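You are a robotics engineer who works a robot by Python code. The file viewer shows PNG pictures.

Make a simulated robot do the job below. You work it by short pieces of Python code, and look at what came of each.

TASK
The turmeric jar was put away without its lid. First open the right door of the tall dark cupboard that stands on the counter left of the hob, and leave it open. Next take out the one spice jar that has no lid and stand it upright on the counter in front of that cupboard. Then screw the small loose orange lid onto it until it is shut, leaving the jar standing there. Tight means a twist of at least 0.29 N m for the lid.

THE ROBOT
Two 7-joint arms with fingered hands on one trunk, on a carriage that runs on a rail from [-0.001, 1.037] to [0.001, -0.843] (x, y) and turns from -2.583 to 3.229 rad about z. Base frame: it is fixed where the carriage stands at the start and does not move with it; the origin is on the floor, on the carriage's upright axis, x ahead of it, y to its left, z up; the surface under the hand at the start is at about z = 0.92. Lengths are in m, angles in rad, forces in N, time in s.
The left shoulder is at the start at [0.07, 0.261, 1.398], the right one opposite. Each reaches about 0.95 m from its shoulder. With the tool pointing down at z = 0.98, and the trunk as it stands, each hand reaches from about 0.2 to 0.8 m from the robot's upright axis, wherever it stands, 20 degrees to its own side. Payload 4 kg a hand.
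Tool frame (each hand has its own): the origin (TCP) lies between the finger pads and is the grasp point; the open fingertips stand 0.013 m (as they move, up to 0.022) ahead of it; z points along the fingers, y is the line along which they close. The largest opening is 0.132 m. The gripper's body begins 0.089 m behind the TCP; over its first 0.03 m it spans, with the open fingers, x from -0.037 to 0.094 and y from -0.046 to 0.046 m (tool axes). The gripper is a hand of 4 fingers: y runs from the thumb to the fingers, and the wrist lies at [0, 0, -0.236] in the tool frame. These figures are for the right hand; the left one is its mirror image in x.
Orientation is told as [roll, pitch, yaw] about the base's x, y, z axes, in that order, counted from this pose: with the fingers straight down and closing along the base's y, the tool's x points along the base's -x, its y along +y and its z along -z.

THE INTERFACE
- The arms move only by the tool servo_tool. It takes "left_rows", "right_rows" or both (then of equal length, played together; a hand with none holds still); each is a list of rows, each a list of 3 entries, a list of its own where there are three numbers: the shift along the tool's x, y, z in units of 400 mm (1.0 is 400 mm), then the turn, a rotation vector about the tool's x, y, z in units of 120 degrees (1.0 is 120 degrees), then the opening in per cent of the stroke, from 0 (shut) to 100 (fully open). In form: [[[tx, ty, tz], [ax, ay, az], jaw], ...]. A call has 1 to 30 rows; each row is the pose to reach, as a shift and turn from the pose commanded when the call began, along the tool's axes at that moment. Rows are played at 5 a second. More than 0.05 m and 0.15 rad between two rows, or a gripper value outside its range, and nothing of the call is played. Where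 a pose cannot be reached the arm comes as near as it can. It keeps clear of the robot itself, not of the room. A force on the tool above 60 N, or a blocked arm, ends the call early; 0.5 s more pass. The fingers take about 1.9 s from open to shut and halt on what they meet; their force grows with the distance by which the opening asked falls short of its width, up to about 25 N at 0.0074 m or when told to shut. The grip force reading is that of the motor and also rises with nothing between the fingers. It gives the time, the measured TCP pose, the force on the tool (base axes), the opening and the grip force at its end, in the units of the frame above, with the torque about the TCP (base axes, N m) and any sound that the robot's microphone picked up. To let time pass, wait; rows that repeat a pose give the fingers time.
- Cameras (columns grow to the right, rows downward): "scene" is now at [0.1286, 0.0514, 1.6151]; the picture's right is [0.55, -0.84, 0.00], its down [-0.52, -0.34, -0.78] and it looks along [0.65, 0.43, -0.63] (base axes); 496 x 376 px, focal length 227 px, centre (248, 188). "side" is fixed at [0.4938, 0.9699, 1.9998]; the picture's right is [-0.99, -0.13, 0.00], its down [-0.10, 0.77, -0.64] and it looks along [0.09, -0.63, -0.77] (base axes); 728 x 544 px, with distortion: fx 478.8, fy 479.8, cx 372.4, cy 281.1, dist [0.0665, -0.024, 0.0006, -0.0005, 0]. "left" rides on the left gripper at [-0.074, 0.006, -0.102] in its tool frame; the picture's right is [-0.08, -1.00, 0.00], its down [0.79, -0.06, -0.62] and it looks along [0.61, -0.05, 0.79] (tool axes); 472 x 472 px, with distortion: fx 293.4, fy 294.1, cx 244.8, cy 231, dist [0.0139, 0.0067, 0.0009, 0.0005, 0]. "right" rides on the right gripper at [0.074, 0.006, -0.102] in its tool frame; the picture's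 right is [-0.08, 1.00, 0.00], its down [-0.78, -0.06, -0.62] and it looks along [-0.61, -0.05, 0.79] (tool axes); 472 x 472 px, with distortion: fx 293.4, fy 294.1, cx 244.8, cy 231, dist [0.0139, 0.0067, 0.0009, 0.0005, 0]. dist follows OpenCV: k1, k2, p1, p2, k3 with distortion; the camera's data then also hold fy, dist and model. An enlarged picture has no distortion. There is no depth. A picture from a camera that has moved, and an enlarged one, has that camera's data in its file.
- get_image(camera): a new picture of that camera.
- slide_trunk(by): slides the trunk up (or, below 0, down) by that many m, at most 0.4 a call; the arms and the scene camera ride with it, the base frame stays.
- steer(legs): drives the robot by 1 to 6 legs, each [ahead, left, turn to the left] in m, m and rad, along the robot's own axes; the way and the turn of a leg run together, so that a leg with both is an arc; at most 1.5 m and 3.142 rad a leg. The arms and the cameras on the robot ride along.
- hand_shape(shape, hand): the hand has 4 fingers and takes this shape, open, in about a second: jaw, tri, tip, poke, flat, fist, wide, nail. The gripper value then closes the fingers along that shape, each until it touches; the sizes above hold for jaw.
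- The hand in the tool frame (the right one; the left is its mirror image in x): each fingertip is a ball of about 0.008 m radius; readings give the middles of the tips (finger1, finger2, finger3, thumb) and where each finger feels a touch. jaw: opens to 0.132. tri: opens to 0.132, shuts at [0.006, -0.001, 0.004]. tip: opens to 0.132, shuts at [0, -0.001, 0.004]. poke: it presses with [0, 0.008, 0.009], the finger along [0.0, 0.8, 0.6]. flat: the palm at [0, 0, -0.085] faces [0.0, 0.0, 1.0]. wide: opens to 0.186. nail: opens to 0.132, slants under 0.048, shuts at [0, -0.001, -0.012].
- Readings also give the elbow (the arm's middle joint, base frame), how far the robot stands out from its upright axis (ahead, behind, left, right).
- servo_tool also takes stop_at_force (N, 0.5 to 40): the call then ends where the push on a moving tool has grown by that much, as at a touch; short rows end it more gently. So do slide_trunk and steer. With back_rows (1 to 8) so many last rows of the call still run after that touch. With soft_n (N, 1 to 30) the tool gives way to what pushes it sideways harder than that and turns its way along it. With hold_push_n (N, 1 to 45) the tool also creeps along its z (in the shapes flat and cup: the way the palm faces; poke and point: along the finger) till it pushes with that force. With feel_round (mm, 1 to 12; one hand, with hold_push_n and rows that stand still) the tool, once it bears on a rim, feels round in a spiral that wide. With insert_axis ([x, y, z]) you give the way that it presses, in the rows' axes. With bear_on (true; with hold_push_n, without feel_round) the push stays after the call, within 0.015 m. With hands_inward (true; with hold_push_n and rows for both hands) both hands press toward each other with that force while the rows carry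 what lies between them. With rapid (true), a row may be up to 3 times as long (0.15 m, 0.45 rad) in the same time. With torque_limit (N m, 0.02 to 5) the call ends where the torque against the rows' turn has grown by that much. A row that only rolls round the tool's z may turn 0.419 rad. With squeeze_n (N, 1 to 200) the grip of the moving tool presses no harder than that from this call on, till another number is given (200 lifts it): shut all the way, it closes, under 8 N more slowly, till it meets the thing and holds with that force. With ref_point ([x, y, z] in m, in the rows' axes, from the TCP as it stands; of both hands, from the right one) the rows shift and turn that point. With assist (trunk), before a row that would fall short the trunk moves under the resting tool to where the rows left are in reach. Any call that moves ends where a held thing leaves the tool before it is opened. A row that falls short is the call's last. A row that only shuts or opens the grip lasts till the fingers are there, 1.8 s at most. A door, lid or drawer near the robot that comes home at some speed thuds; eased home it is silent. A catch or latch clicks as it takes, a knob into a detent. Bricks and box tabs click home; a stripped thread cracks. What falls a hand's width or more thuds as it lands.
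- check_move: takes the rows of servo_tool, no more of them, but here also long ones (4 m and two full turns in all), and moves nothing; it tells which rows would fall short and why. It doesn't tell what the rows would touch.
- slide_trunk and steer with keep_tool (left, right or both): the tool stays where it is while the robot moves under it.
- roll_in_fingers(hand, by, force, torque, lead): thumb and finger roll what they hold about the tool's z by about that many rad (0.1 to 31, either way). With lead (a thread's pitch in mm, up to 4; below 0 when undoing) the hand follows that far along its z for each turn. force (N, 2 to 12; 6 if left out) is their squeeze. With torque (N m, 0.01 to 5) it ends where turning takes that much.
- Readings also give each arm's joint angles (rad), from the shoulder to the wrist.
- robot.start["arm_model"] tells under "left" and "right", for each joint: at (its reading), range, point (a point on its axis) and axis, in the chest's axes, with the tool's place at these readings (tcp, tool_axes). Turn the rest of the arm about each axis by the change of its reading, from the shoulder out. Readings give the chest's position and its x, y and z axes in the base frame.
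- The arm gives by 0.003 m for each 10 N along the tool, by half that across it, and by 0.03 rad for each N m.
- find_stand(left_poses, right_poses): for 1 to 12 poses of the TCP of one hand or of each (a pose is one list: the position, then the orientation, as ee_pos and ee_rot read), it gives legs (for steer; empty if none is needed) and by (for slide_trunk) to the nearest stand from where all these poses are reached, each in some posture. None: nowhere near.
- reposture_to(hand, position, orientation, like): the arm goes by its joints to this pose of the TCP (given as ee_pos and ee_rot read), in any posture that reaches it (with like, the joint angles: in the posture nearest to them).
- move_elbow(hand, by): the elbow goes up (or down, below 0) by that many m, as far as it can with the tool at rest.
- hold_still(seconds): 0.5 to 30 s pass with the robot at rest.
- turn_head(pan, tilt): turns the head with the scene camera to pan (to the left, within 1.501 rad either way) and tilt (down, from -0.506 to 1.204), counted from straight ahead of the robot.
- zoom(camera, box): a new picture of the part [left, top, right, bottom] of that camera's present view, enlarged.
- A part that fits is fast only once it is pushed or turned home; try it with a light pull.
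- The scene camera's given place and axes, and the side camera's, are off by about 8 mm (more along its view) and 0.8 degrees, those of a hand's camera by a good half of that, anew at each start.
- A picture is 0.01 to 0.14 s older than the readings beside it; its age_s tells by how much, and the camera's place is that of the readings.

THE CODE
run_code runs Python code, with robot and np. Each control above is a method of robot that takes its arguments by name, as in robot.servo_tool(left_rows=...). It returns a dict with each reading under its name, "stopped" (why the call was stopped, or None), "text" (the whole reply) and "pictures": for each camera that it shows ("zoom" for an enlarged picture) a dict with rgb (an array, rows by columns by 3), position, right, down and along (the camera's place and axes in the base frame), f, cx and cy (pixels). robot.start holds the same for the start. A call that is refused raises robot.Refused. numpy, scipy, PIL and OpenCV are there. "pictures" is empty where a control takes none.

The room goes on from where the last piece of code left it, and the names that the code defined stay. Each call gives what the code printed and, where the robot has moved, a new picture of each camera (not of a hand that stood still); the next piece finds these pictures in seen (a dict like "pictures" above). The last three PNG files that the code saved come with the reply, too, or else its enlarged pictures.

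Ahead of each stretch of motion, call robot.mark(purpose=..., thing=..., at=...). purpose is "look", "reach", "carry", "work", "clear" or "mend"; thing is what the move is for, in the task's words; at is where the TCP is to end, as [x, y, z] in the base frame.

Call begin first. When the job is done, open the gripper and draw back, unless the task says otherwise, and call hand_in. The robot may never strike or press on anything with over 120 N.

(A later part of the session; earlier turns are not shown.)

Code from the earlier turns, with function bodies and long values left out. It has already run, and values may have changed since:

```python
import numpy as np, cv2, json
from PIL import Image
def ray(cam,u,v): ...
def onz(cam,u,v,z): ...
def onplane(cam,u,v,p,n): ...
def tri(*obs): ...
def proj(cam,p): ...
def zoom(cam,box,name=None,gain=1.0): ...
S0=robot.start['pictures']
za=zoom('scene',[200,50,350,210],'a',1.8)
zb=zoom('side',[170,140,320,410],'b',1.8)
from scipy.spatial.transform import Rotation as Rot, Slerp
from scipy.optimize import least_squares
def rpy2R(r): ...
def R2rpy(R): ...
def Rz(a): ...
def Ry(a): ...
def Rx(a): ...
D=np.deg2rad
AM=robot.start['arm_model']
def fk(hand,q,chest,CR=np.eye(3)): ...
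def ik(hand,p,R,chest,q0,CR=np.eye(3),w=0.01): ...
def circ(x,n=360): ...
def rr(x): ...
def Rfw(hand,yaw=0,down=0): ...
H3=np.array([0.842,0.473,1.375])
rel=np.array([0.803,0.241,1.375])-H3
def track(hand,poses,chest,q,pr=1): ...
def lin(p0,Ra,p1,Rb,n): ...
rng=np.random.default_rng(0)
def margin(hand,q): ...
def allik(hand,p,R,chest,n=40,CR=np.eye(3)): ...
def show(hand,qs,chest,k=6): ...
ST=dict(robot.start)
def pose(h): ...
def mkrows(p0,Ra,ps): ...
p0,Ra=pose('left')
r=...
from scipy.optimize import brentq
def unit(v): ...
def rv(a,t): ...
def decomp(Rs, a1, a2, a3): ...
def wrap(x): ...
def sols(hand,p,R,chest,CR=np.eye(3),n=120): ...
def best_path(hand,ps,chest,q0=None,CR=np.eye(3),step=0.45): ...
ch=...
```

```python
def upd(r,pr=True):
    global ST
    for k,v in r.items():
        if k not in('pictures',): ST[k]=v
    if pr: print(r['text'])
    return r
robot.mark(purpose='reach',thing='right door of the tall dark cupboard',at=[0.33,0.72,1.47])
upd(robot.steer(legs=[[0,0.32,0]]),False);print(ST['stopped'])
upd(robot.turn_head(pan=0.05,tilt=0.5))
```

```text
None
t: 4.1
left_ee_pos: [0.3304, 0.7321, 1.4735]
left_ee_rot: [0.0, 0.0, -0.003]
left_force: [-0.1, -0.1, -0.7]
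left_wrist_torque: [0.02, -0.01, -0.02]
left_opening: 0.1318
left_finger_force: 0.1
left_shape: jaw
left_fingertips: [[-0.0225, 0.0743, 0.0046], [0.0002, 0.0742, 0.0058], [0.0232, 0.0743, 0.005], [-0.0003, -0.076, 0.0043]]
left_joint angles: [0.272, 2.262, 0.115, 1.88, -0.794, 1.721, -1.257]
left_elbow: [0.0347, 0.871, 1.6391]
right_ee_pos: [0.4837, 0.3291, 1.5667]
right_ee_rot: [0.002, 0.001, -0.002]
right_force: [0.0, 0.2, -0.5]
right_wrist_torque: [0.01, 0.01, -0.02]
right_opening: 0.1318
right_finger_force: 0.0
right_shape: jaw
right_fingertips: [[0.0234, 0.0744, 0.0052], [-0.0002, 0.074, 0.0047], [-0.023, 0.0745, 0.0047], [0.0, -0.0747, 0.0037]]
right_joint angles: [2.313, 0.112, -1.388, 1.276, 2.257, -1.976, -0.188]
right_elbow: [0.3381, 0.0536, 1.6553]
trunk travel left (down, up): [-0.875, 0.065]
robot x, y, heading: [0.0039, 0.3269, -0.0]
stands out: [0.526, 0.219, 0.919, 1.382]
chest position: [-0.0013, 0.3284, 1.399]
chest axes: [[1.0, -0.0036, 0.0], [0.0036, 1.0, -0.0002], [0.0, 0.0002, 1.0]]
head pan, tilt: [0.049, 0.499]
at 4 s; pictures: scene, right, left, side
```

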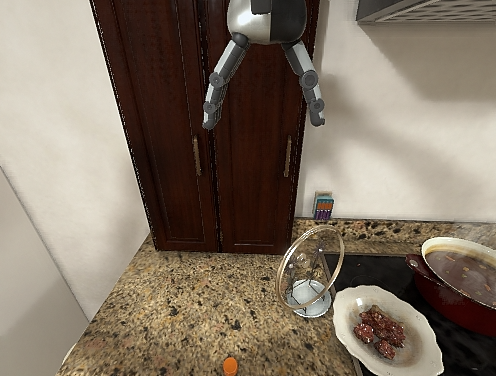

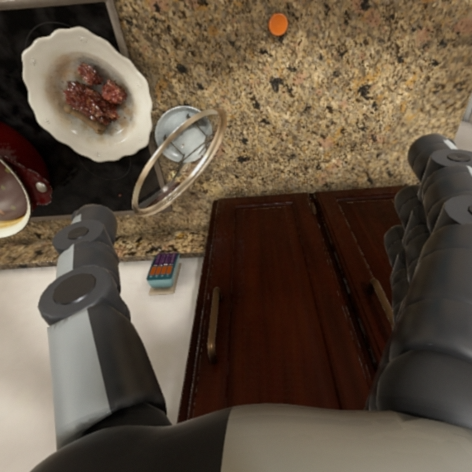

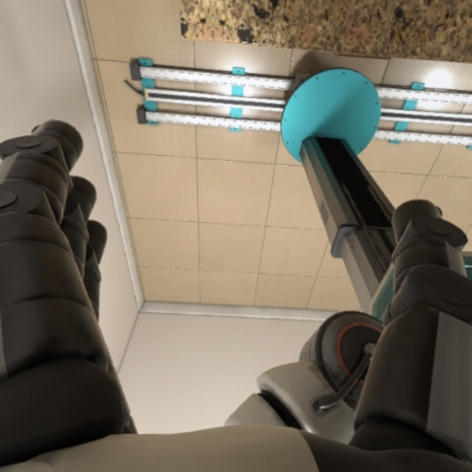

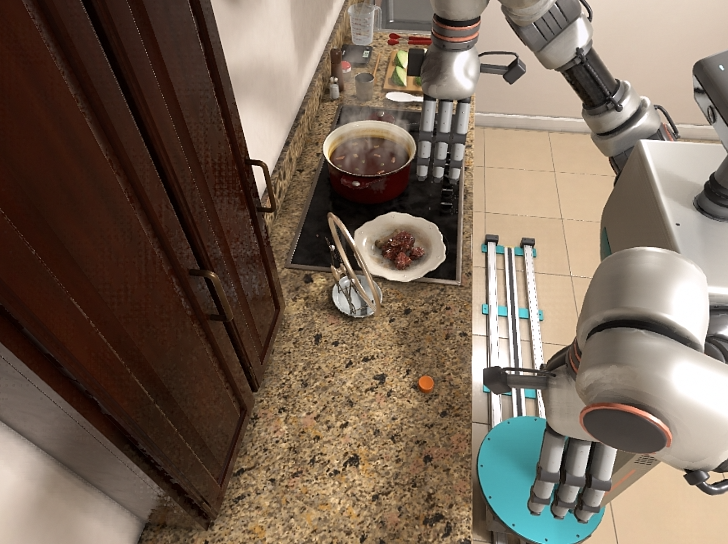

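```python
S1={k:dict(v) for k,v in seen.items()}
def chest(): return np.array(ST['chest position']),np.array(ST['chest axes']).T
ch,CR=chest()
z1a=zoom('scene',[190,110,330,270],'a',1.8)
z1b=zoom('right',[170,170,400,400],'b',1.8)
Rg=lambda y:Rfw('left',y)@Rz(np.pi)
ps=[(np.array([x,0.245+(0.803-x)*0.15,1.38]),Rg(D(-8))) for x in (0.70,0.76)]
ps+=[(H3+Rz(-t)@rel,Rg(D(-8)-t*0.85)) for t in D(np.arange(0,111,5))]
b,i,pa=best_path('left',ps,ch,CR=CR);print(b,i);print(np.round(pa[::3],2))
q0=np.array(ST['left_joint angles']);q1=pa[0,:7]
for t in np.linspace(0,1,11):
    p,R,pts=fk('left',q0+(q1-q0)*t,ch,CR);print(round(t,1),p,'wr',pts[5],'el',pts[3])
```

```text
0.23622022990609004 25
[[ 1.55  0.19 -1.73  1.64 -0.07 -1.32  0.17  0.44  0.63  1.39]
 [ 1.5   0.14 -1.67  1.33 -0.12 -0.99  0.15  0.44  0.61  1.37]
 [ 1.46  0.36 -1.63  1.64 -0.19 -0.85  0.12  0.43  0.69  1.36]
 [ 1.48  0.59 -1.66  1.83 -0.28 -0.6   0.2   0.4   0.77  1.37]
 [ 1.36  0.81 -1.52  1.91 -0.37 -0.22  0.21  0.35  0.84  1.34]
 [ 1.27  0.97 -1.38  1.84 -0.12  0.24 -0.07  0.3   0.88  1.33]
 [ 1.34  1.05 -1.45  1.64 -0.04  0.73 -0.11  0.28  0.9   1.35]
 [ 1.33  0.99 -1.4   1.31 -0.1   1.23 -0.07  0.3   0.88  1.35]
 [ 1.34  0.77 -1.31  0.79 -0.2   1.77 -0.04  0.35  0.83  1.34]]
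0.0 [0.33   0.7329 1.4732] wr [0.3303 0.7333 1.7096] el [0.0361 0.8741 1.6387]
0.1 [0.3952 0.7277 1.4586] wr [0.3335 0.8149 1.6695] el [0.0329 0.9202 1.5688]
0.2 [0.4661 0.7223 1.4622] wr [0.353  0.8679 1.6101] el [0.0498 0.9499 1.4953]
0.3 [0.539  0.7175 1.4708] wr [0.39   0.8858 1.5439] el [0.086  0.9617 1.4258]
0.4 [0.6123 0.7045 1.473 ] wr [0.4399 0.866  1.4832] el [0.1383 0.9553 1.3674]
0.5 [0.6827 0.6712 1.4649] wr [0.4936 0.8104 1.4373] el [0.2012 0.9314 1.3256]
0.6 [0.7425 0.6101 1.4491] wr [0.5398 0.7253 1.4102] el [0.268  0.8914 1.3033]
0.7 [0.782  0.5242 1.4306] wr [0.5681 0.62   1.4002] el [0.3314 0.8377 1.3014]
0.8 [0.7942 0.4268 1.4137] wr [0.5718 0.5059 1.4007] el [0.3847 0.7734 1.3177]
0.9 [0.779  0.3351 1.4015] wr [0.5502 0.3943 1.4027] el [0.4226 0.7018 1.3484]
1.0 [0.7424 0.2625 1.3979] wr [0.5083 0.2953 1.3979] el [0.4415 0.6262 1.3879]
at 4 s; pictures: a.png, b.png
```

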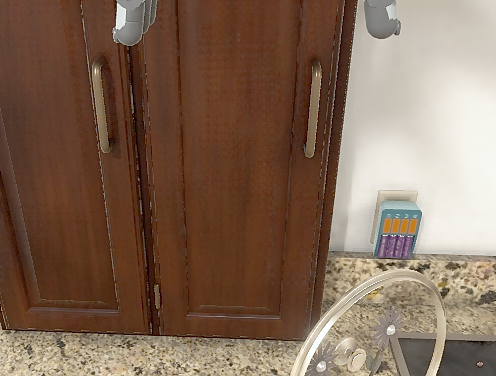

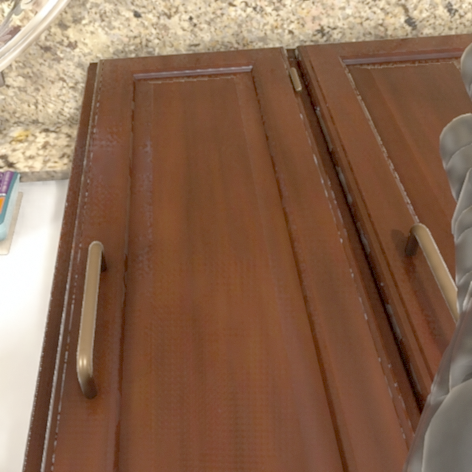

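```python
print('top foot',tri((z1a,316,64),(z1b,89,393),(za,375,79),(zb,368,45)))
print('bar mid', tri((z1a,310,152),(z1b,96,246),(za,347,178),(zb,420,138)))
print('bar top', tri((z1a,316,70),(z1b,84,364),(za,365,89),(zb,402,51)))
print('hinge',tri((z1a,157,296),(z1b,296,79),(za,208,289),(zb,376,467)))
print('hinge',tri((z1a,157,296),(z1b,296,79)), tri((z1a,157,296),(za,208,289)))
for tgt,yw in (([0.60,0.31,1.38],-15),([0.64,0.29,1.38],-12)):
    q1,e=ik('left',np.array(tgt),Rg(D(yw)),ch,np.array([1.35,0.35,-1.5,1.9,-0.1,-1.3,0.0]),CR);print(np.round(q1,2),e)
    for t in np.linspace(0,1,11):
        p,R,pts=fk('left',q0+(q1-q0)*t,ch,CR);print(round(t,1),p,'wr',pts[5],'el',pts[3],'cam',p+R@[-0.09,0,-0.1])
ps=lin(np.array(tgt),Rg(D(yw)),H3+rel,Rg(D(-8)),4)+[(H3+Rz(-t)@rel,Rg(D(-8)-t*0.85)) for t in D(np.arange(0,111,5))]
track('left',ps,ch,q1,3)
```

```text
top foot (array([0.8375, 0.2439, 1.4358]), [0.004620100758337786, 0.008545986316313078, 0.007040938195759223, 0.007185500136808599])
bar mid (array([0.8056, 0.2451, 1.3221]), [0.0047134416889989565, 0.00820588389625658, 0.00640256538880005, 0.007287549978017246])
bar top (array([0.8045, 0.2456, 1.4337]), [0.004798416223357973, 0.0075150504462604215, 0.007409128801672296, 0.007548313022439608])
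hinge (array([0.8439, 0.4741, 1.0318]), [0.003770463637075782, 0.006056790507242993, 0.006705393957896328, 0.009865655643411792])
hinge (array([0.8483, 0.4754, 1.0308]), [0.004244722395677025, 0.00424472239567703]) (array([0.8519, 0.4717, 1.0283]), [0.0011308170664025932, 0.001130817066402512])
[ 1.31  0.38 -1.58  2.18 -0.26 -1.54 -0.05] 4.244556283480255e-05
0.0 [0.33   0.7329 1.4732] wr [0.3303 0.7333 1.7096] el [0.0361 0.8741 1.6387] cam [0.4201 0.7329 1.5731]
0.1 [0.3897 0.715  1.4449] wr [0.3336 0.7942 1.6605] el [0.0345 0.9166 1.576 ] cam [0.4528 0.7658 1.5524]
0.2 [0.4508 0.6901 1.4394] wr [0.3473 0.8287 1.6006] el [0.0478 0.9457 1.5094] cam [0.4864 0.7872 1.5254]
0.3 [0.5087 0.665  1.4478] wr [0.3708 0.8342 1.5386] el [0.0757 0.9603 1.4441] cam [0.5213 0.7918 1.4909]
0.4 [0.5614 0.6398 1.4589] wr [0.4002 0.811  1.4828] el [0.1167 0.9598 1.385 ] cam [0.5561 0.774  1.4508]
0.5 [0.6072 0.6087 1.4639] wr [0.4293 0.7623 1.4387] el [0.1674 0.9446 1.3365] cam [0.5868 0.7301 1.4097]
0.6 [0.6431 0.5651 1.4592] wr [0.4509 0.6934 1.4092] el [0.2239 0.9155 1.3015] cam [0.6072 0.662  1.373 ]
0.7 [0.6639 0.5065 1.4453] wr [0.4587 0.6117 1.3932] el [0.2815 0.8741 1.2816] cam [0.6105 0.5769 1.3438]
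0.8 [0.6641 0.437  1.4253] wr [0.4483 0.5254 1.3869] el [0.3354 0.8222 1.2771] cam [0.593  0.486  1.3221]
0.9 [0.6418 0.3674 1.4023] wr [0.4184 0.4428 1.3846] el [0.3814 0.7623 1.2866] cam [0.5554 0.4022 1.3052]
1.0 [0.6  0.31 1.38] wr [0.3716 0.3711 1.38  ] el [0.4159 0.6969 1.3077] cam [0.5034 0.3359 1.29  ]
[ 1.33  0.3  -1.58  2.01 -0.23 -1.5  -0.03] 3.529562891246757e-05
0.0 [0.33   0.7329 1.4732] wr [0.3303 0.7333 1.7096] el [0.0361 0.8741 1.6387] cam [0.4201 0.7329 1.5731]
0.1 [0.3928 0.7184 1.4486] wr [0.3345 0.7998 1.6628] el [0.0351 0.918  1.5736] cam [0.4547 0.7713 1.5558]
0.2 [0.4581 0.6991 1.4458] wr [0.3506 0.8394 1.6028] el [0.0499 0.9473 1.5044] cam [0.491  0.799  1.5296]
0.3 [0.5213 0.6804 1.4544] wr [0.3783 0.8485 1.5393] el [0.0803 0.961  1.437 ] cam [0.53   0.8089 1.4932]
0.4 [0.5804 0.66   1.4629] wr [0.4136 0.8265 1.4812] el [0.1241 0.9584 1.3766] cam [0.5704 0.7934 1.4494]
0.5 [0.6335 0.63   1.4635] wr [0.4497 0.7759 1.4353] el [0.1779 0.9399 1.328 ] cam [0.6078 0.7482 1.4047]
0.6 [0.6765 0.5828 1.4544] wr [0.4785 0.7021 1.4049] el [0.2369 0.9067 1.2942] cam [0.6348 0.675  1.3657]
0.7 [0.7029 0.5166 1.438 ] wr [0.4924 0.6126 1.3893] el [0.296  0.8605 1.2767] cam [0.6439 0.5819 1.3362]
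0.8 [0.7062 0.4372 1.4179] wr [0.486  0.5163 1.3845] el [0.3499 0.8036 1.2755] cam [0.6303 0.4815 1.3161]
0.9 [0.6841 0.3572 1.3976] wr [0.4573 0.4223 1.3837] el [0.3941 0.7387 1.2886] cam [0.5944 0.3874 1.302 ]
1.0 [0.64 0.29 1.38] wr [0.4088 0.3391 1.38  ] el [0.4247 0.6687 1.313 ] cam [0.5422 0.3108 1.29  ]
0 [0.6807 0.2777 1.3787] q [ 1.35  0.26 -1.57  1.86 -0.22 -1.41 -0.01] e 0.000 elb [0.43 0.65 1.32]
3 [0.803 0.241 1.375] q [ 1.4   0.06 -1.58  1.31 -0.19 -1.11  0.07] e 0.000 elb [0.44 0.58 1.34]
6 [0.7633 0.2513 1.375 ] q [ 1.39  0.21 -1.57  1.55 -0.21 -1.06  0.05] e 0.000 elb [0.43 0.64 1.33]
9 [0.7086 0.2792 1.375 ] q [ 1.37  0.43 -1.57  1.81 -0.23 -0.88  0.05] e 0.000 elb [0.41 0.72 1.33]
12 [0.663  0.3203 1.375 ] q [ 1.34  0.66 -1.54  1.96 -0.26 -0.58  0.06] e 0.000 elb [0.37 0.79 1.33]
15 [0.6296 0.3719 1.375 ] q [ 1.26  0.86 -1.43  1.99 -0.28 -0.16  0.06] e 0.000 elb [0.32 0.85 1.32]
18 [0.6107 0.4303 1.375 ] q [ 1.18  0.99 -1.32  1.89 -0.21  0.3  -0.02] e 0.000 elb [0.29 0.88 1.32]
21 [0.6075 0.4916 1.375 ] q [ 1.22  1.02 -1.32  1.66 -0.15  0.78 -0.06] e 0.000 elb [0.28 0.89 1.33]
24 [0.6203 0.5517 1.375 ] q [ 1.3   0.93 -1.38  1.29 -0.13  1.28 -0.07] e 0.000 elb [0.31 0.87 1.34]
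26 [0.6373 0.589  1.375 ] q [ 1.37  0.79 -1.44  0.92 -0.11  1.65 -0.1 ] e 0.000 elb [0.35 0.83 1.35]
at 4 s; pictures: none, as the robot has not moved
```

```python
robot.mark(purpose='reach',thing='handle of the right cupboard door',at=[0.805,0.243,1.378])
r=upd(robot.reposture_to(hand='left',position=[0.64,0.29,1.38],orientation=list(map(float,R2rpy(Rg(D(-12))))),like=list(map(float,q1))))
```

```text
solution.py:74: UserWarning: Gimbal lock detected. Setting third angle to zero since it is not possible to uniquely determine all angles.
t: 8.2
left_ee_pos: [0.6396, 0.2901, 1.3807]
left_ee_rot: [1.831, 1.568, -1.523]
left_force: [-0.5, -0.4, -0.4]
left_wrist_torque: [0.0, 0.03, 0.01]
left_opening: 0.1319
left_finger_force: 0.1
left_shape: jaw
left_fingertips: [[-0.0225, 0.0743, 0.0046], [0.0002, 0.0742, 0.0058], [0.0232, 0.0743, 0.005], [-0.0003, -0.076, 0.0043]]
left_joint angles: [1.7, 0.307, -1.937, 2.054, -0.059, -1.527, 0.349]
left_elbow: [0.4342, 0.6685, 1.4346]
right_ee_pos: [0.4842, 0.3284, 1.5676]
right_ee_rot: [0.002, 0.001, -0.002]
right_force: [0.2, -0.5, 0.3]
right_wrist_torque: [-0.02, -0.04, -0.01]
right_opening: 0.1318
right_finger_force: 0.0
right_shape: jaw
right_fingertips: [[0.0234, 0.0744, 0.0052], [-0.0002, 0.074, 0.0047], [-0.023, 0.0745, 0.0047], [0.0, -0.0747, 0.0037]]
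right_joint angles: [2.314, 0.11, -1.386, 1.272, 2.257, -1.979, -0.188]
right_elbow: [0.3404, 0.0547, 1.6544]
trunk travel left (down, up): [-0.875, 0.065]
robot x, y, heading: [0.0039, 0.3269, -0.0]
stands out: [0.669, 0.218, 0.919, 1.382]
chest position: [-0.0001, 0.328, 1.3974]
chest axes: [[1.0, -0.0037, 0.0], [0.0037, 1.0, 0.0002], [0.0, -0.0002, 1.0]]
head pan, tilt: [0.049, 0.499]
at 8 s; pictures: scene, left, side
```

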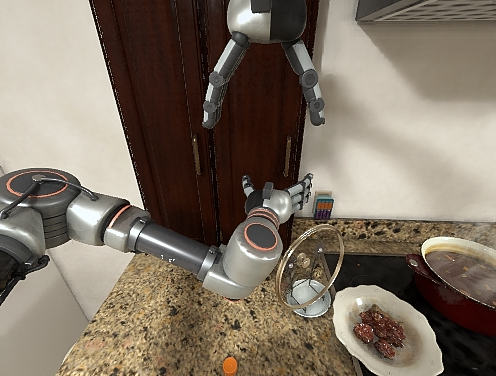

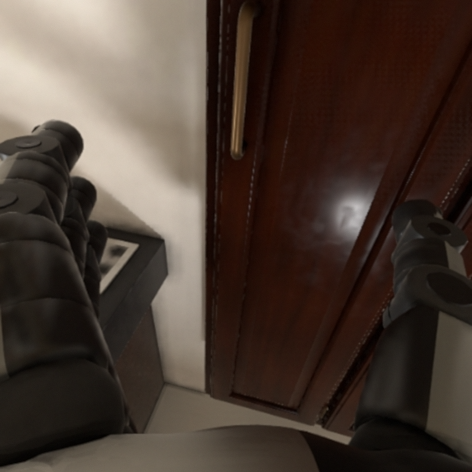

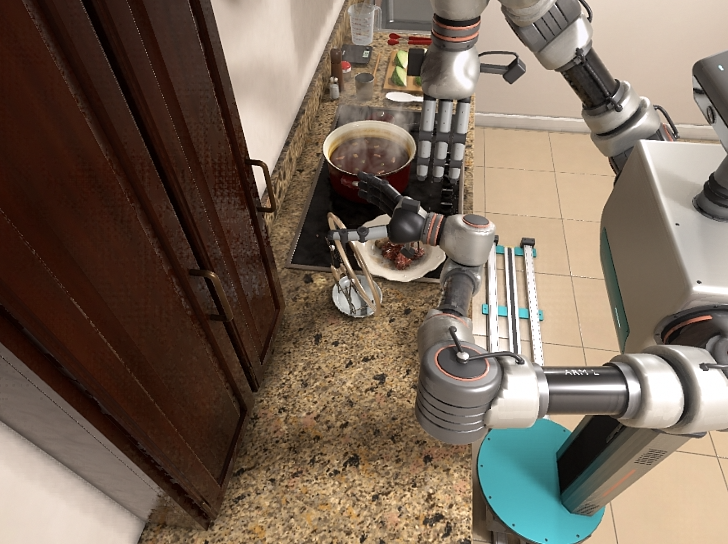

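```python
import warnings;warnings.filterwarnings('ignore')
S2={k:dict(v) for k,v in seen.items()}
z2a=zoom('left',[160,0,330,170],'a',1.6)
z2b=zoom('side',[230,140,430,270],'b',1.3)
for u,v in [(236.5,150),(241,85),(246,15)]:
    print(onplane(S2['left'],u,v,[0.805,0,0],[1,0,0]))
print(tri((S2['left'],236.5,152),(zb,402,51)),tri((S2['left'],246,12),(zb,420,138)))
p,R=pose('left')
for t in ST['left_fingertips']: print(p+R@t,proj(z2b,p+R@t),proj(S2['scene'],p+R@t),proj(S2['left'],p+R@t))
```

```text
[0.805  0.2476 1.4209]
[0.805  0.2477 1.3632]
[0.805  0.248  1.3158]
(array([0.8023, 0.2463, 1.4239]), [0.002652235030035845, 0.0026522350300358143]) (array([0.8013, 0.2473, 1.3151]), [0.0017841910707344063, 0.0017841910707343833])
[0.6284 0.2164 1.3584] [459.364  220.7522] [305.2443 193.3716] [ 60.9353 153.4615]
[0.6296 0.2163 1.3811] [456.1969 188.3266] [306.3546 184.777 ] [ 78.7909 202.0708]
[0.6288 0.2165 1.4041] [456.4824 154.8369] [307.5823 176.1161] [ 90.7514 243.5564]
[0.6598 0.3635 1.3802] [350.6116 371.922 ] [244.7887 178.2224] [416.2081 224.9165]
at 8 s; pictures: a.png, b.png
```

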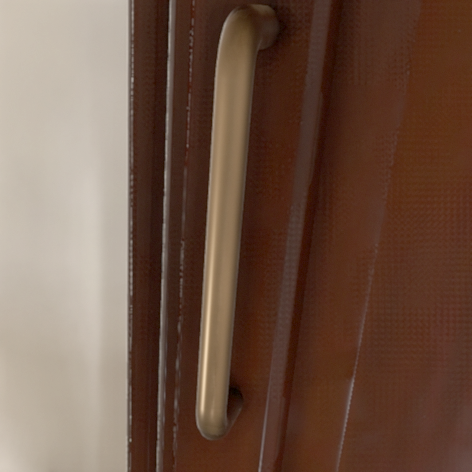

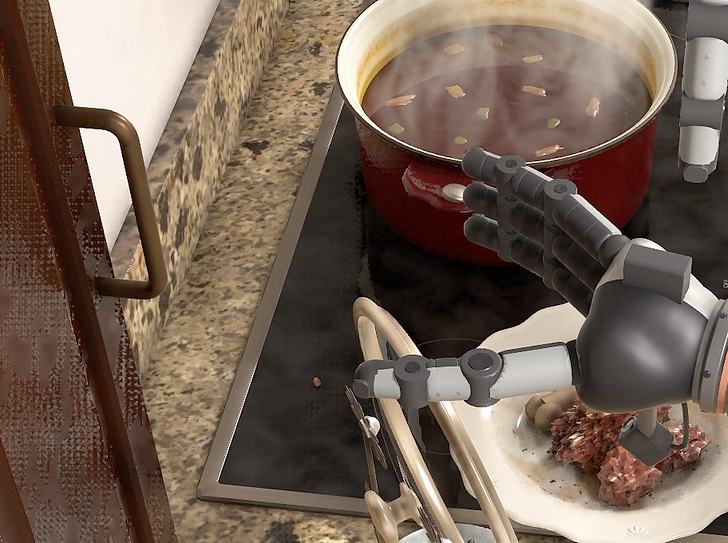

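```python
def projv(cam,P):
    q=np.asarray(P,float)-cam['position']
    x,y,z=q@cam['right'],q@cam['down'],q@cam['along'];x=x/z;y=y/z
    if cam.get('dist') is not None:
        k1,k2,p1,p2,k3=cam['dist'];r2=x*x+y*y;s=1+k1*r2+k2*r2*r2+k3*r2**3
        x,y=x*s+2*p1*x*y+p2*(r2+2*x*x),y*s+p1*(r2+2*y*y)+2*p2*x*y
    return np.stack([cam['cx']+cam['f']*x,cam['cy']+cam.get('fy',cam['f'])*y],-1)
def ortho(cam,z=0.92,x0=0.33,x1=0.85,y0=0.1,y1=0.83,res=0.002):
    X,Y=np.meshgrid(np.arange(x0,x1,res),np.arange(y0,y1,res),indexing='ij')
    uv=projv(cam,np.stack([X,Y,np.full_like(X,z)],-1)).astype(np.float32)
    return cv2.remap(cam['rgb'],uv[...,0],uv[...,1],cv2.INTER_CUBIC)
views=[('side',S0['side']),('scene',S0['scene']),('right',S0['right']),('scene',S1['scene']),('right',S1['right']),('left',S1['left'])]
O=[ortho(c) for n,c in views]
Image.fromarray(np.vstack([np.hstack(O[:3]),np.hstack(O[3:])])).save('a.png')
z2c=zoom('scene',[190,90,340,220],'b',1.4)
for h in('left','right'):
    p,R=pose(h)
    for t in ST[h+'_fingertips']: print(h,proj(z2c,p+R@t))
```

```text
left [364.3654 298.9362]
left [367.5767 274.0783]
left [371.1276 249.0286]
left [189.5121 255.1207]
right [78.4211 91.211 ]
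right [88.9513 79.7678]
right [96.3605 70.9075]
right [389.5987  81.3437]
at 8 s; pictures: a.png, b.png
```

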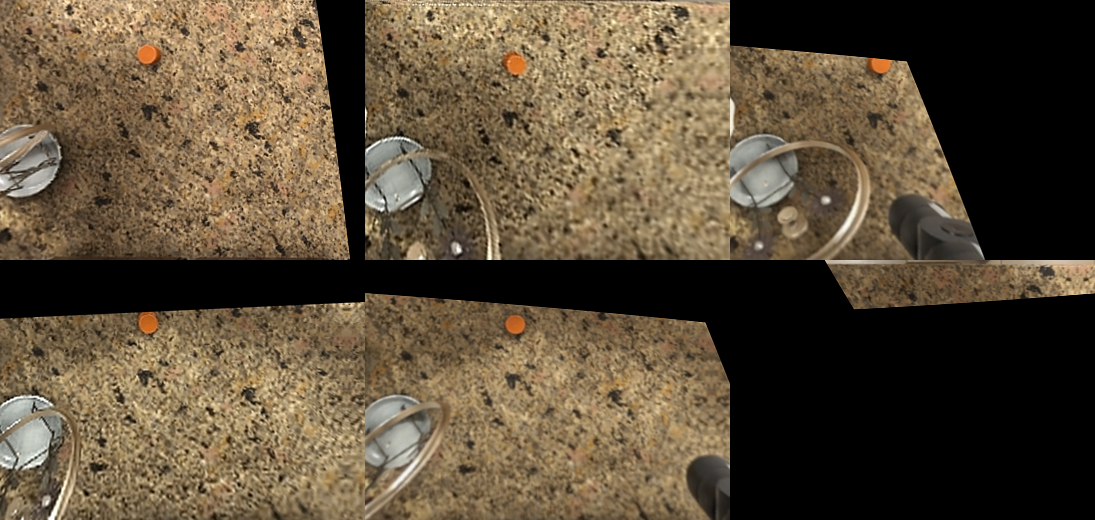

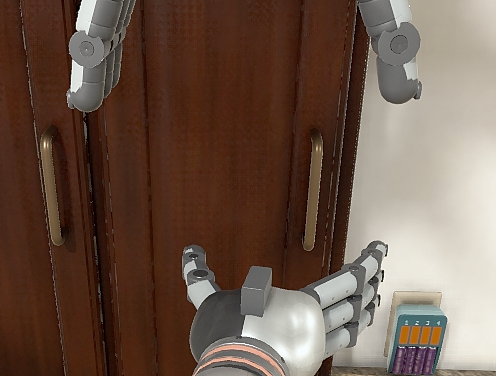

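```python
CAL={k:np.zeros(6) for k in('side','scene','left','right')}
def cor(name,cam,c=None):
    c=CAL[name] if c is None else c
    A=np.array([cam['right'],cam['down'],cam['along']]).T
    B=A@Rot.from_rotvec(c[:3]).as_matrix();o=dict(cam)
    o['position']=np.array(cam['position'])+A@c[3:];o['right'],o['down'],o['along']=B.T
    return o
ZC=0.92
def gray(im): 
    g=cv2.cvtColor(im,cv2.COLOR_RGB2GRAY).astype(np.float32);return cv2.GaussianBlur(g,(0,0),1.0)-cv2.GaussianBlur(g,(0,0),6)
def match(ref,others,x0=0.33,x1=0.85,y0=0.1,y1=0.83,res=0.002,hw=14,sr=12,stride=22,thr=0.7):
    kw=dict(z=ZC,x0=x0,x1=x1,y0=y0,y1=y1,res=res)
    cr=cor(*ref);Ir=ortho(cr,**kw);G=gray(Ir);cs=[cor(*o) for o in others];Is=[ortho(c,**kw) for c in cs];Gs=[gray(i) for i in Is];out=[]
    m=hw+sr
    for i in range(m,G.shape[0]-m,stride):
        for j in range(m,G.shape[1]-m,stride):
            if (Ir[i-hw:i+hw+1,j-hw:j+hw+1].sum(2)==0).any(): continue
            P=np.array([x0+i*res,y0+j*res,ZC])
            if np.hypot(P[0]-0.7,P[1]-0.17)<0.19 or np.hypot(P[0]-0.452,P[1]-0.398)<0.06: continue
            ob=[(ref[0],ref[1],projv(cr,P))]
            for o,c,g,I in zip(others,cs,Gs,Is):
                s=cv2.matchTemplate(g[i-m:i+m+1,j-m:j+m+1],G[i-hw:i+hw+1,j-hw:j+hw+1],cv2.TM_CCOEFF_NORMED)
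                a,b=np.unravel_index(s.argmax(),s.shape)
                if s[a,b]<thr or a in(0,2*sr) or b in (0,2*sr): continue
                if (I[i+a-sr-hw:i+a-sr+hw+1,j+b-sr-hw:j+b-sr+hw+1].sum(2)==0).any(): continue
                da=0.5*(s[a-1,b]-s[a+1,b])/(s[a-1,b]-2*s[a,b]+s[a+1,b]);db=0.5*(s[a,b-1]-s[a,b+1])/(s[a,b-1]-2*s[a,b]+s[a,b+1])
                ob.append((o[0],o[1],projv(c,P+[(a+da-sr)*res,(b+db-sr)*res,0])))
            if len(ob)>1: out.append(ob)
    return out
PL=match(views[0],views[1:]);print(len(PL),sum(len(o) for o in PL))
pl,Rl=pose('left');pr_,Rr=pose('right');TL=[pl+Rl@t for t in ST['left_fingertips']];TR=[pr_+Rr@t for t in ST['right_fingertips']]
KN=[('side',z2b,(476,228),TL[0],3),('side',z2b,(475,195),TL[1],3),('side',z2b,(474,161),TL[2],3),('side',z2b,(367,380),TL[3],3),('side',z2b,(697,172),TR[3]*0+TR[2],1e4),
    ('scene',z2c,(378,251),TL[2],3),('scene',z2c,(194,255),TL[3],3),('scene',z2c,(86,96),TR[0],4),('scene',z2c,(399,86),TR[3],4)]
FR=[[('scene',za,(208,289)),('side',zb,(376,467)),('scene',z1a,(157,296)),('right',z1b,(296,79))],
    [('scene',za,(365,90)),('side',z2b,(126,130)),('scene',z1a,(316,70)),('right',z1b,(84,364)),('left',z2a,(212,424))],
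    [('scene',za,(348,176)),('side',z2b,(155,286)),('scene',z1a,(310,152)),('right',z1b,(96,248)),('left',z2a,(240,28))]]
def BA():
    names=list(CAL);sig={'side':(D(.5),.005),'scene':(D(.5),.005),'left':(D(.3),.003),'right':(D(.3),.003)}
    def res(x):
        C={n:x[6*i:6*i+6] for i,n in enumerate(names)};zc=x[24];cache={}
        def cc(n,cam):
            k=id(cam)
            if k not in cache: cache[k]=cor(n,cam,C[n])
            return cache[k]
        r=[]
        for ob in PL:
            Ps=np.array([onz_fast(cc(n,c),d,zc) for (n,c,uv),d in zip(ob,DIRS[id(ob)])])
            r+=list(((Ps-Ps.mean(0))[:,:2]/0.002).ravel())
        for n,c,uv,P,s in KN: r+=list((projv(cc(n,c),P)-uv)/s)
        for ob in FR:
            P,_=tri(*[(cc(n,c),*uv) for n,c,uv in ob])
            for n,c,uv in ob:
                k=cc(n,c);r+=list((projv(k,P)-uv)/k['f']*np.linalg.norm(P-k['position'])/0.0015)
        for n in names: r+=list(C[n][:3]/sig[n][0])+list(C[n][3:]/sig[n][1])
        r.append((zc-0.92)/0.005)
        return np.array(r)
    def onz_fast(c,d,z):
        dd=d[0]*c['right']+d[1]*c['down']+d[2]*c['along'];return c['position']+dd*(z-c['position'][2])/dd[2]
    DIRS={id(ob):[np.array([c['right'],c['down'],c['along']])@ray(c,*uv)[1] for n,c,uv in ob] for ob in PL}
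    s=least_squares(res,np.r_[np.concatenate([CAL[n] for n in names]),ZC],loss='soft_l1',x_scale=0.01)
    for i,n in enumerate(names): CAL[n]=s.x[6*i:6*i+6];print(n,np.rad2deg(CAL[n][:3]),CAL[n][3:]*1000)
    print('zc',s.x[24],'rms',np.sqrt(np.mean(s.fun**2)));return s.x[24]
ZC=BA()
for ob in FR: print(tri(*[(cor(n,c),*uv) for n,c,uv in ob]))
```

```text
102 386
side [ 0.0024 -0.1771 -0.0149] [-6.2251 -2.9342 -4.4717]
scene [-0.3217 -0.1565 -0.1066] [-2.9522 -2.3228 -0.2362]
left [ 0.0593  0.0069 -0.2916] [-0.4059  3.1865  3.9549]
right [0.1955 0.0317 0.271 ] [ -4.4141  -0.575  -10.326 ]
zc 0.9149656476215773 rms 0.24180453437337468
(array([0.8482, 0.4772, 1.0259]), [0.0013796012554422215, 0.0004962264604186508, 0.0005637598810806819, 0.0021644250181227])
(array([0.8109, 0.2462, 1.4317]), [0.0017422088066646425, 0.0020815325382273794, 0.0027192287525922595, 0.0006844744762470006, 0.00021349280763406463])
(array([0.814 , 0.2455, 1.3188]), [0.0016570793352176597, 0.0009986542731401863, 0.0006370959084169547, 0.0006116503037722348, 0.001450726013498453])
at 8 s; pictures: none, as the robot has not moved
```

```python
from scipy.interpolate import PchipInterpolator
CMD={'left':(np.array([0.64,0.29,1.38]),Rg(D(-12))),'right':pose('right')}
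JAW={'left':100,'right':100}
def plan(h,wps,v=0.035,w=0.11,n=None,ease=True):
    # wps: list of (p,R,jaw); smooth rows through them
    p0,Ra=CMD[h];P=[p0]+[np.array(x[0],float) for x in wps];Rs=[Ra]+[x[1] for x in wps];J=[JAW[h]]+[x[2] for x in wps]
    s=[0]
    for i in range(1,len(P)):
        s.append(s[-1]+max(np.linalg.norm(P[i]-P[i-1])/v,Rot.from_matrix(Rs[i]@Rs[i-1].T).magnitude()/w,abs(J[i]-J[i-1])/12,0.05))
    s=np.array(s)
    if n is None: n=max(2,int(np.ceil(s[-1]*(1.25 if ease else 1))))
    t=np.linspace(0,1,n+1)[1:]
    if ease: t=0.55*t+0.45*(3*t**2-2*t**3)
    t=np.clip(t*s[-1],0,s[-1])
    pp=PchipInterpolator(s,np.array(P))(t);RR=Slerp(s,Rot.from_matrix(Rs))(t).as_matrix();jj=np.interp(t,s,J)
    return list(zip(pp,RR,jj))
def brief(h):
    p,R=pose(h);print(h,'p',p,'z',np.round(R[:,2],3),'F',ST[h+'_force'],'T',ST[h+'_wrist_torque'],'open',ST[h+'_opening'],'ff',ST[h+'_finger_force'],'q',ST[h+'_joint angles'])
def play(left=None,right=None,full=False,**kw):
    a={}
    for h,ps in(('left',left),('right',right)):
        if ps is not None: a[h+'_rows']=mkrows(*CMD[h],ps)
    r=upd(robot.servo_tool(**a,**kw),full)
    for h,ps in(('left',left),('right',right)):
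        if ps is None: continue
        JAW[h]=ps[-1][2]
        soft=r['stopped'] or any(k in kw for k in('soft_n','hold_push_n')) or np.linalg.norm(pose(h)[0]-ps[-1][0])>0.008
        CMD[h]=pose(h) if soft else (np.array(ps[-1][0]),ps[-1][1])
        if not full: brief(h)
    if not full:
        print('t',r['t'],'stopped',r['stopped'],{k:v for k,v in r.items() if k not in robot.start})
    return r
def check(left=None,right=None):
    a={h+'_rows':mkrows(*CMD[h],ps) for h,ps in(('left',left),('right',right)) if ps is not None}
    t=robot.check_move(**a)['text'];print('\n'.join(l for l in t.split('\n') if 'fingertips' not in l))
H3=np.array([0.848,0.477,1.376]);BAR=np.array([0.812,0.246,1.376]);G=BAR+np.array([0.003,-0.0005,0]);rel=G-H3
ps=plan('left',[([0.75,0.256,1.377],Rg(D(-8)),45),(G,Rg(D(-7)),35)],v=0.03)
arc=[(H3+Rz(-t)@rel,Rg(D(-7)-t*0.9),0) for t in D(np.arange(5,106,5))]
check(left=ps+arc[::2])
r=play(left=ps)
```

```text
every row is in reach
left p [0.8155 0.2437 1.376 ] z [ 0.993 -0.121  0.001] F [-0.3, 0.0, 0.3] T [0.0, 0.0, -0.01] open 0.0464 ff 0.2 q [1.644, 0.059, -1.93, 1.309, 0.007, -1.122, 0.356]
t 10.4 stopped None {"left joints allow a turn about the tool's z of": [3.84, -3.665]}
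at 10 s; pictures: scene, left, side
```

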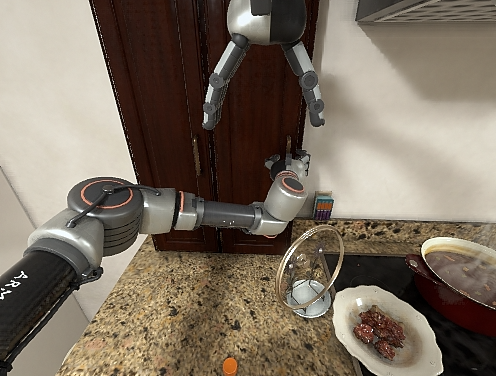

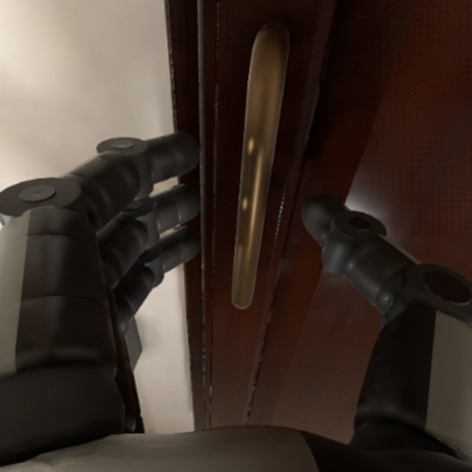

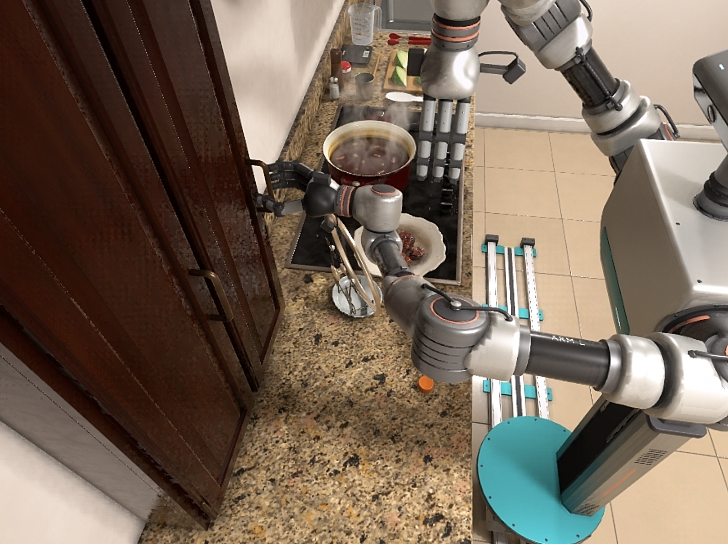

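```python
S3={k:dict(v) for k,v in seen.items()}
robot.mark(purpose='work',thing='right door of the tall dark cupboard',at=[0.632,0.568,1.376])
r=play(left=[(*CMD['left'],0)],full=True)
z=zoom('side',[230,140,350,240],'a',1.5)
```

```text
t: 12.7
left_ee_pos: [0.8183, 0.2449, 1.3757]
left_ee_rot: [-1.684, 1.568, 1.341]
left_force: [6.9, -0.9, 0.8]
left_mean force: [0.72, -0.37, 0.13]
left_wrist_torque: [0.03, -0.02, 0.0]
left_opening: 0.0001
left_finger_force: 25.2
left_shape: jaw
left_fingertips: [[-0.0232, 0.0024, 0.0046], [0.0, 0.0026, 0.0045], [0.0232, 0.0034, 0.0041], [-0.0003, -0.0089, 0.0018]]
left_touch: [[-0.0233, 0.003, -0.0039], [-0.0003, 0.0009, -0.0013], [0.0231, 0.0032, -0.0033], [-0.0004, -0.0037, -0.0039]]
left_joint angles: [1.644, 0.058, -1.93, 1.302, 0.007, -1.117, 0.354]
left_elbow: [0.4413, 0.5777, 1.414]
right_ee_pos: [0.4858, 0.327, 1.5669]
right_ee_rot: [0.002, 0.001, -0.002]
right_force: [-0.8, 0.6, 0.3]
right_mean force: [0.12, -0.16, -0.07]
right_wrist_torque: [0.0, -0.02, 0.01]
right_opening: 0.1318
right_finger_force: 0.1
right_shape: jaw
right_fingertips: [[0.0234, 0.0744, 0.0052], [-0.0002, 0.074, 0.0047], [-0.023, 0.0745, 0.0047], [0.0, -0.0747, 0.0037]]
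right_joint angles: [2.313, 0.113, -1.388, 1.279, 2.257, -1.976, -0.187]
right_elbow: [0.3401, 0.0534, 1.6554]
left joints allow a turn about the tool's z of: [3.84, -3.665]
trunk travel left (down, up): [-0.875, 0.065]
robot x, y, heading: [0.0039, 0.3269, -0.0]
stands out: [0.835, 0.218, 0.919, 1.382]
chest position: [0.0021, 0.3276, 1.3991]
chest axes: [[1.0, -0.0037, -0.0008], [0.0037, 1.0, 0.0002], [0.0008, -0.0002, 1.0]]
head pan, tilt: [0.049, 0.499]
at 13 s; pictures: scene, left, side, a.png
```

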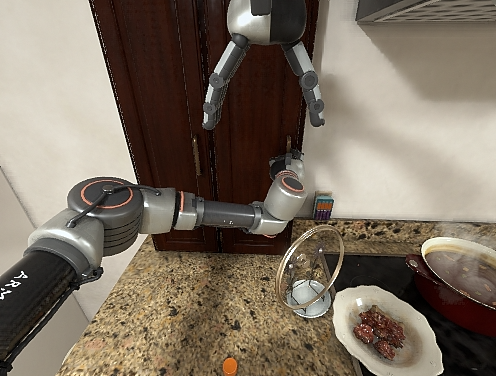

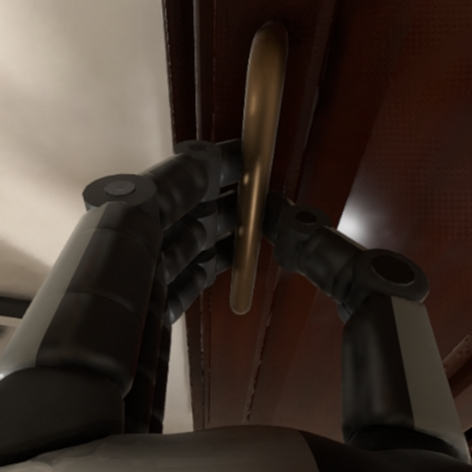

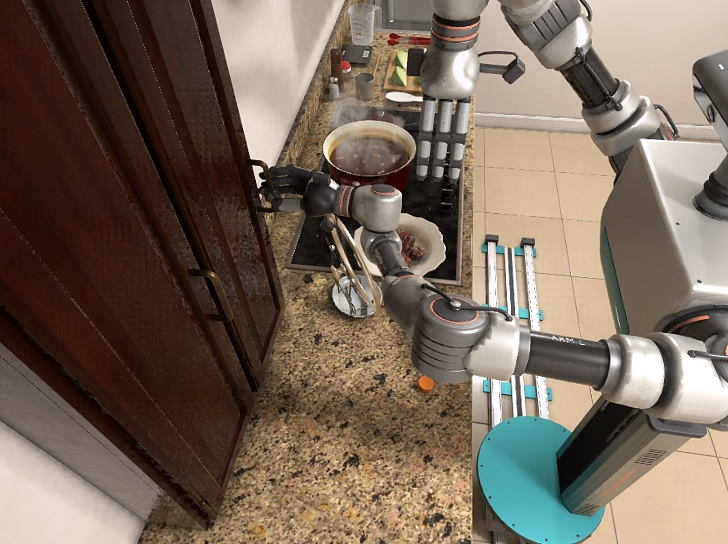

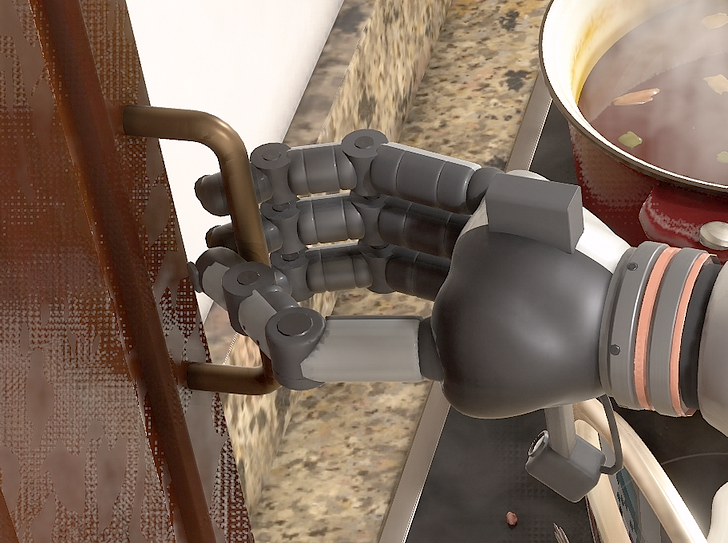

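```python
bt=np.array([0,0,-0.009]);BAR0=CMD['left'][0]+CMD['left'][1]@bt
def dpose(deg):
    R=Rg(D(-7)-D(deg)*0.88);return (H3+Rz(-D(deg))@(BAR0-H3)-R@bt,R,0)
r=play(left=[dpose(a) for a in (1,2.5,5,8,12,16,20,25,30,35,40,45,50)])
if not r['stopped'] and np.linalg.norm(ST['left_force'])<15:
    r=play(left=[dpose(a) for a in (54,59,64,69,74,78,82,85)])
print(ST.get('left_touch'))
```

```text
left p [0.6502 0.3558 1.3767] z [ 0.625 -0.781 -0.002] F [4.3, 2.9, 3.8] T [0.05, 0.01, -0.12] open 0.0001 ff 25.3 q [1.47, 0.808, -1.653, 1.873, -0.709, -0.218, 0.607]
t 15.8 stopped None {'left_touch': [[-0.0238, 0.0029, -0.0168], None, [0.0239, 0.0032, -0.0175], [-0.0001, -0.006, -0.0197]], "left joints allow a turn about the tool's z of": [4.538, -4.887]}
left p [0.6169 0.4759 1.3778] z [ 0.136 -0.991 -0.008] F [5.7, -20.6, 1.1] T [0.03, 0.0, -0.08] open 0.0001 ff 25.3 q [0.993, 0.876, -0.923, 1.546, -0.497, 0.918, 0.209]
t 17.9 stopped None {'left_touch': [[-0.0231, 0.0022, -0.0126], None, [0.0233, 0.0032, -0.0131], [0.0006, -0.0029, -0.0068]], "left joints allow a turn about the tool's z of": [3.491, -3.665]}
[[-0.0231, 0.0022, -0.0126], None, [0.0233, 0.0032, -0.0131], [0.0006, -0.0029, -0.0068]]
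at 18 s; pictures: scene, right, left, side
```

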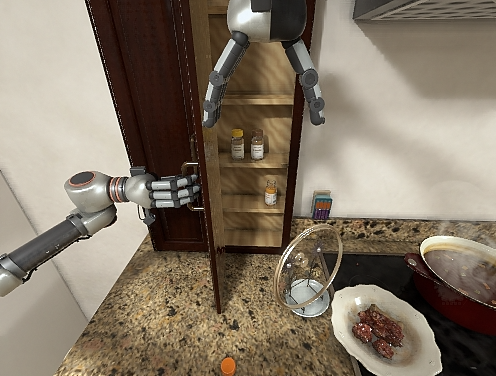

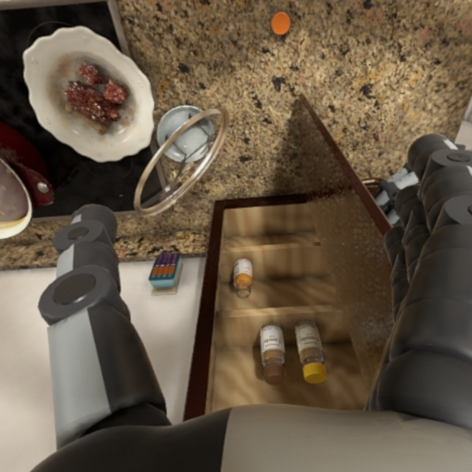

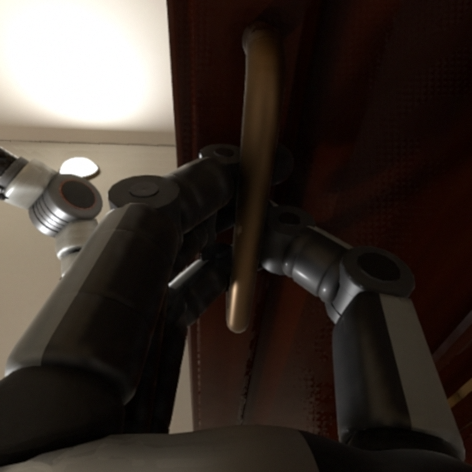

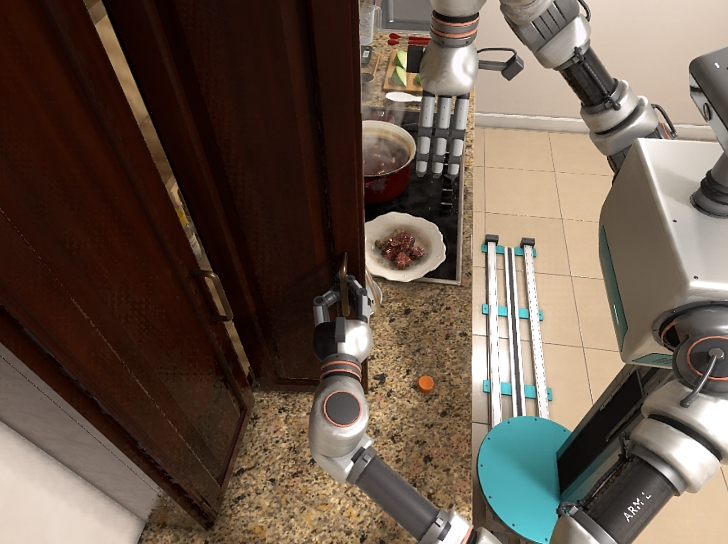

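```python
S4={k:dict(v) for k,v in seen.items()}
P,e=tri((cor('scene',S4['scene']),219,313),(cor('right',S4['right']),301,97),(cor('side',S4['side']),366,391));print(P,e,np.rad2deg(np.arctan2(H3[0]-P[0],H3[1]-P[1])))
z4a=zoom('scene',[200,110,310,230],'a',1.2)
z4b=zoom('right',[190,230,360,400],'b',1.2)
z4c=zoom('side',[170,220,400,430],'c',1.8)
```

```text
[0.5904 0.4444 0.9345] [0.002716322231627716, 0.002652745667844006, 0.0014961087150159355] 82.79314783258374
at 18 s; pictures: a.png, b.png, c.png
```

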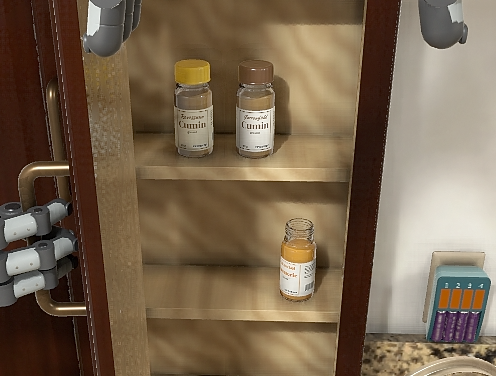

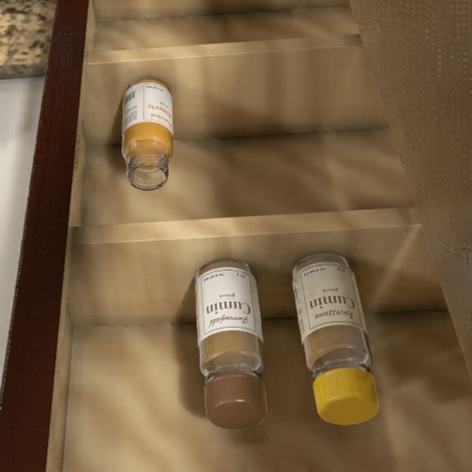

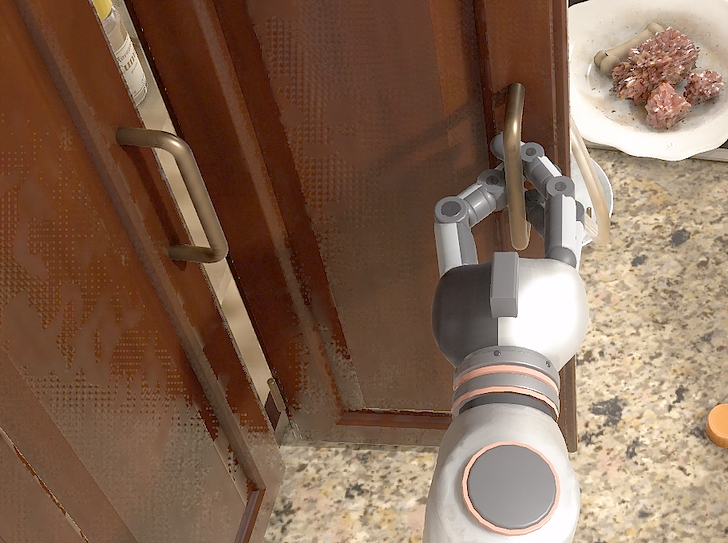

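```python
CMD['left']=dpose(85)[:2]
z4d=zoom('scene',[245,168,300,222],'a',1.2)
z4e=zoom('right',[205,235,285,315],'b',1.2)
z4f=zoom('scene',[200,140,350,330],'c',1.3)
A=cor('scene',z4a);B=cor('right',z4b)
print('mouth',tri((A,299,226),(B,148,178)))
print('yellow top',tri((A,192,63),(B,347,405)),'brown',tri((A,255,64),(B,237,409)))
print('upper shelf top-front right',tri((A,349,168),(B,72,243)),'bot',tri((A,349,182),(B,72,227)))
print('lower shelf top-front right',tri((A,339,312),(B,86,64)),'bot',tri((A,339,323),(B,88,52)))
print(ST['chest position'],ST['chest axes'])
```

```text
mouth (array([0.9405, 0.2769, 1.2235]), [0.00011224568964924615, 0.00011224568964930535])
yellow top (array([0.9227, 0.4026, 1.4298]), [0.0004204239356543369, 0.0004204239356543687]) brown (array([0.9204, 0.3342, 1.43  ]), [0.00038722630319379435, 0.0003872263031937716])
upper shelf top-front right (array([0.8834, 0.2285, 1.3262]), [0.0006989402844691952, 0.0006989402844692975]) bot (array([0.8928, 0.2258, 1.3053]), [0.0008299445374286431, 0.0008299445374286873])
lower shelf top-front right (array([0.8902, 0.2255, 1.1305]), [9.961769278095762e-05, 9.961769278090899e-05]) bot (array([0.8912, 0.2252, 1.1131]), [0.0011243769007927857, 0.0011243769007928078])
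[0.0015, 0.3212, 1.3963] [[1.0, -0.0048, -0.0012], [0.0048, 1.0, 0.0043], [0.0012, -0.0043, 1.0]]
at 18 s; pictures: a.png, b.png, c.png
```

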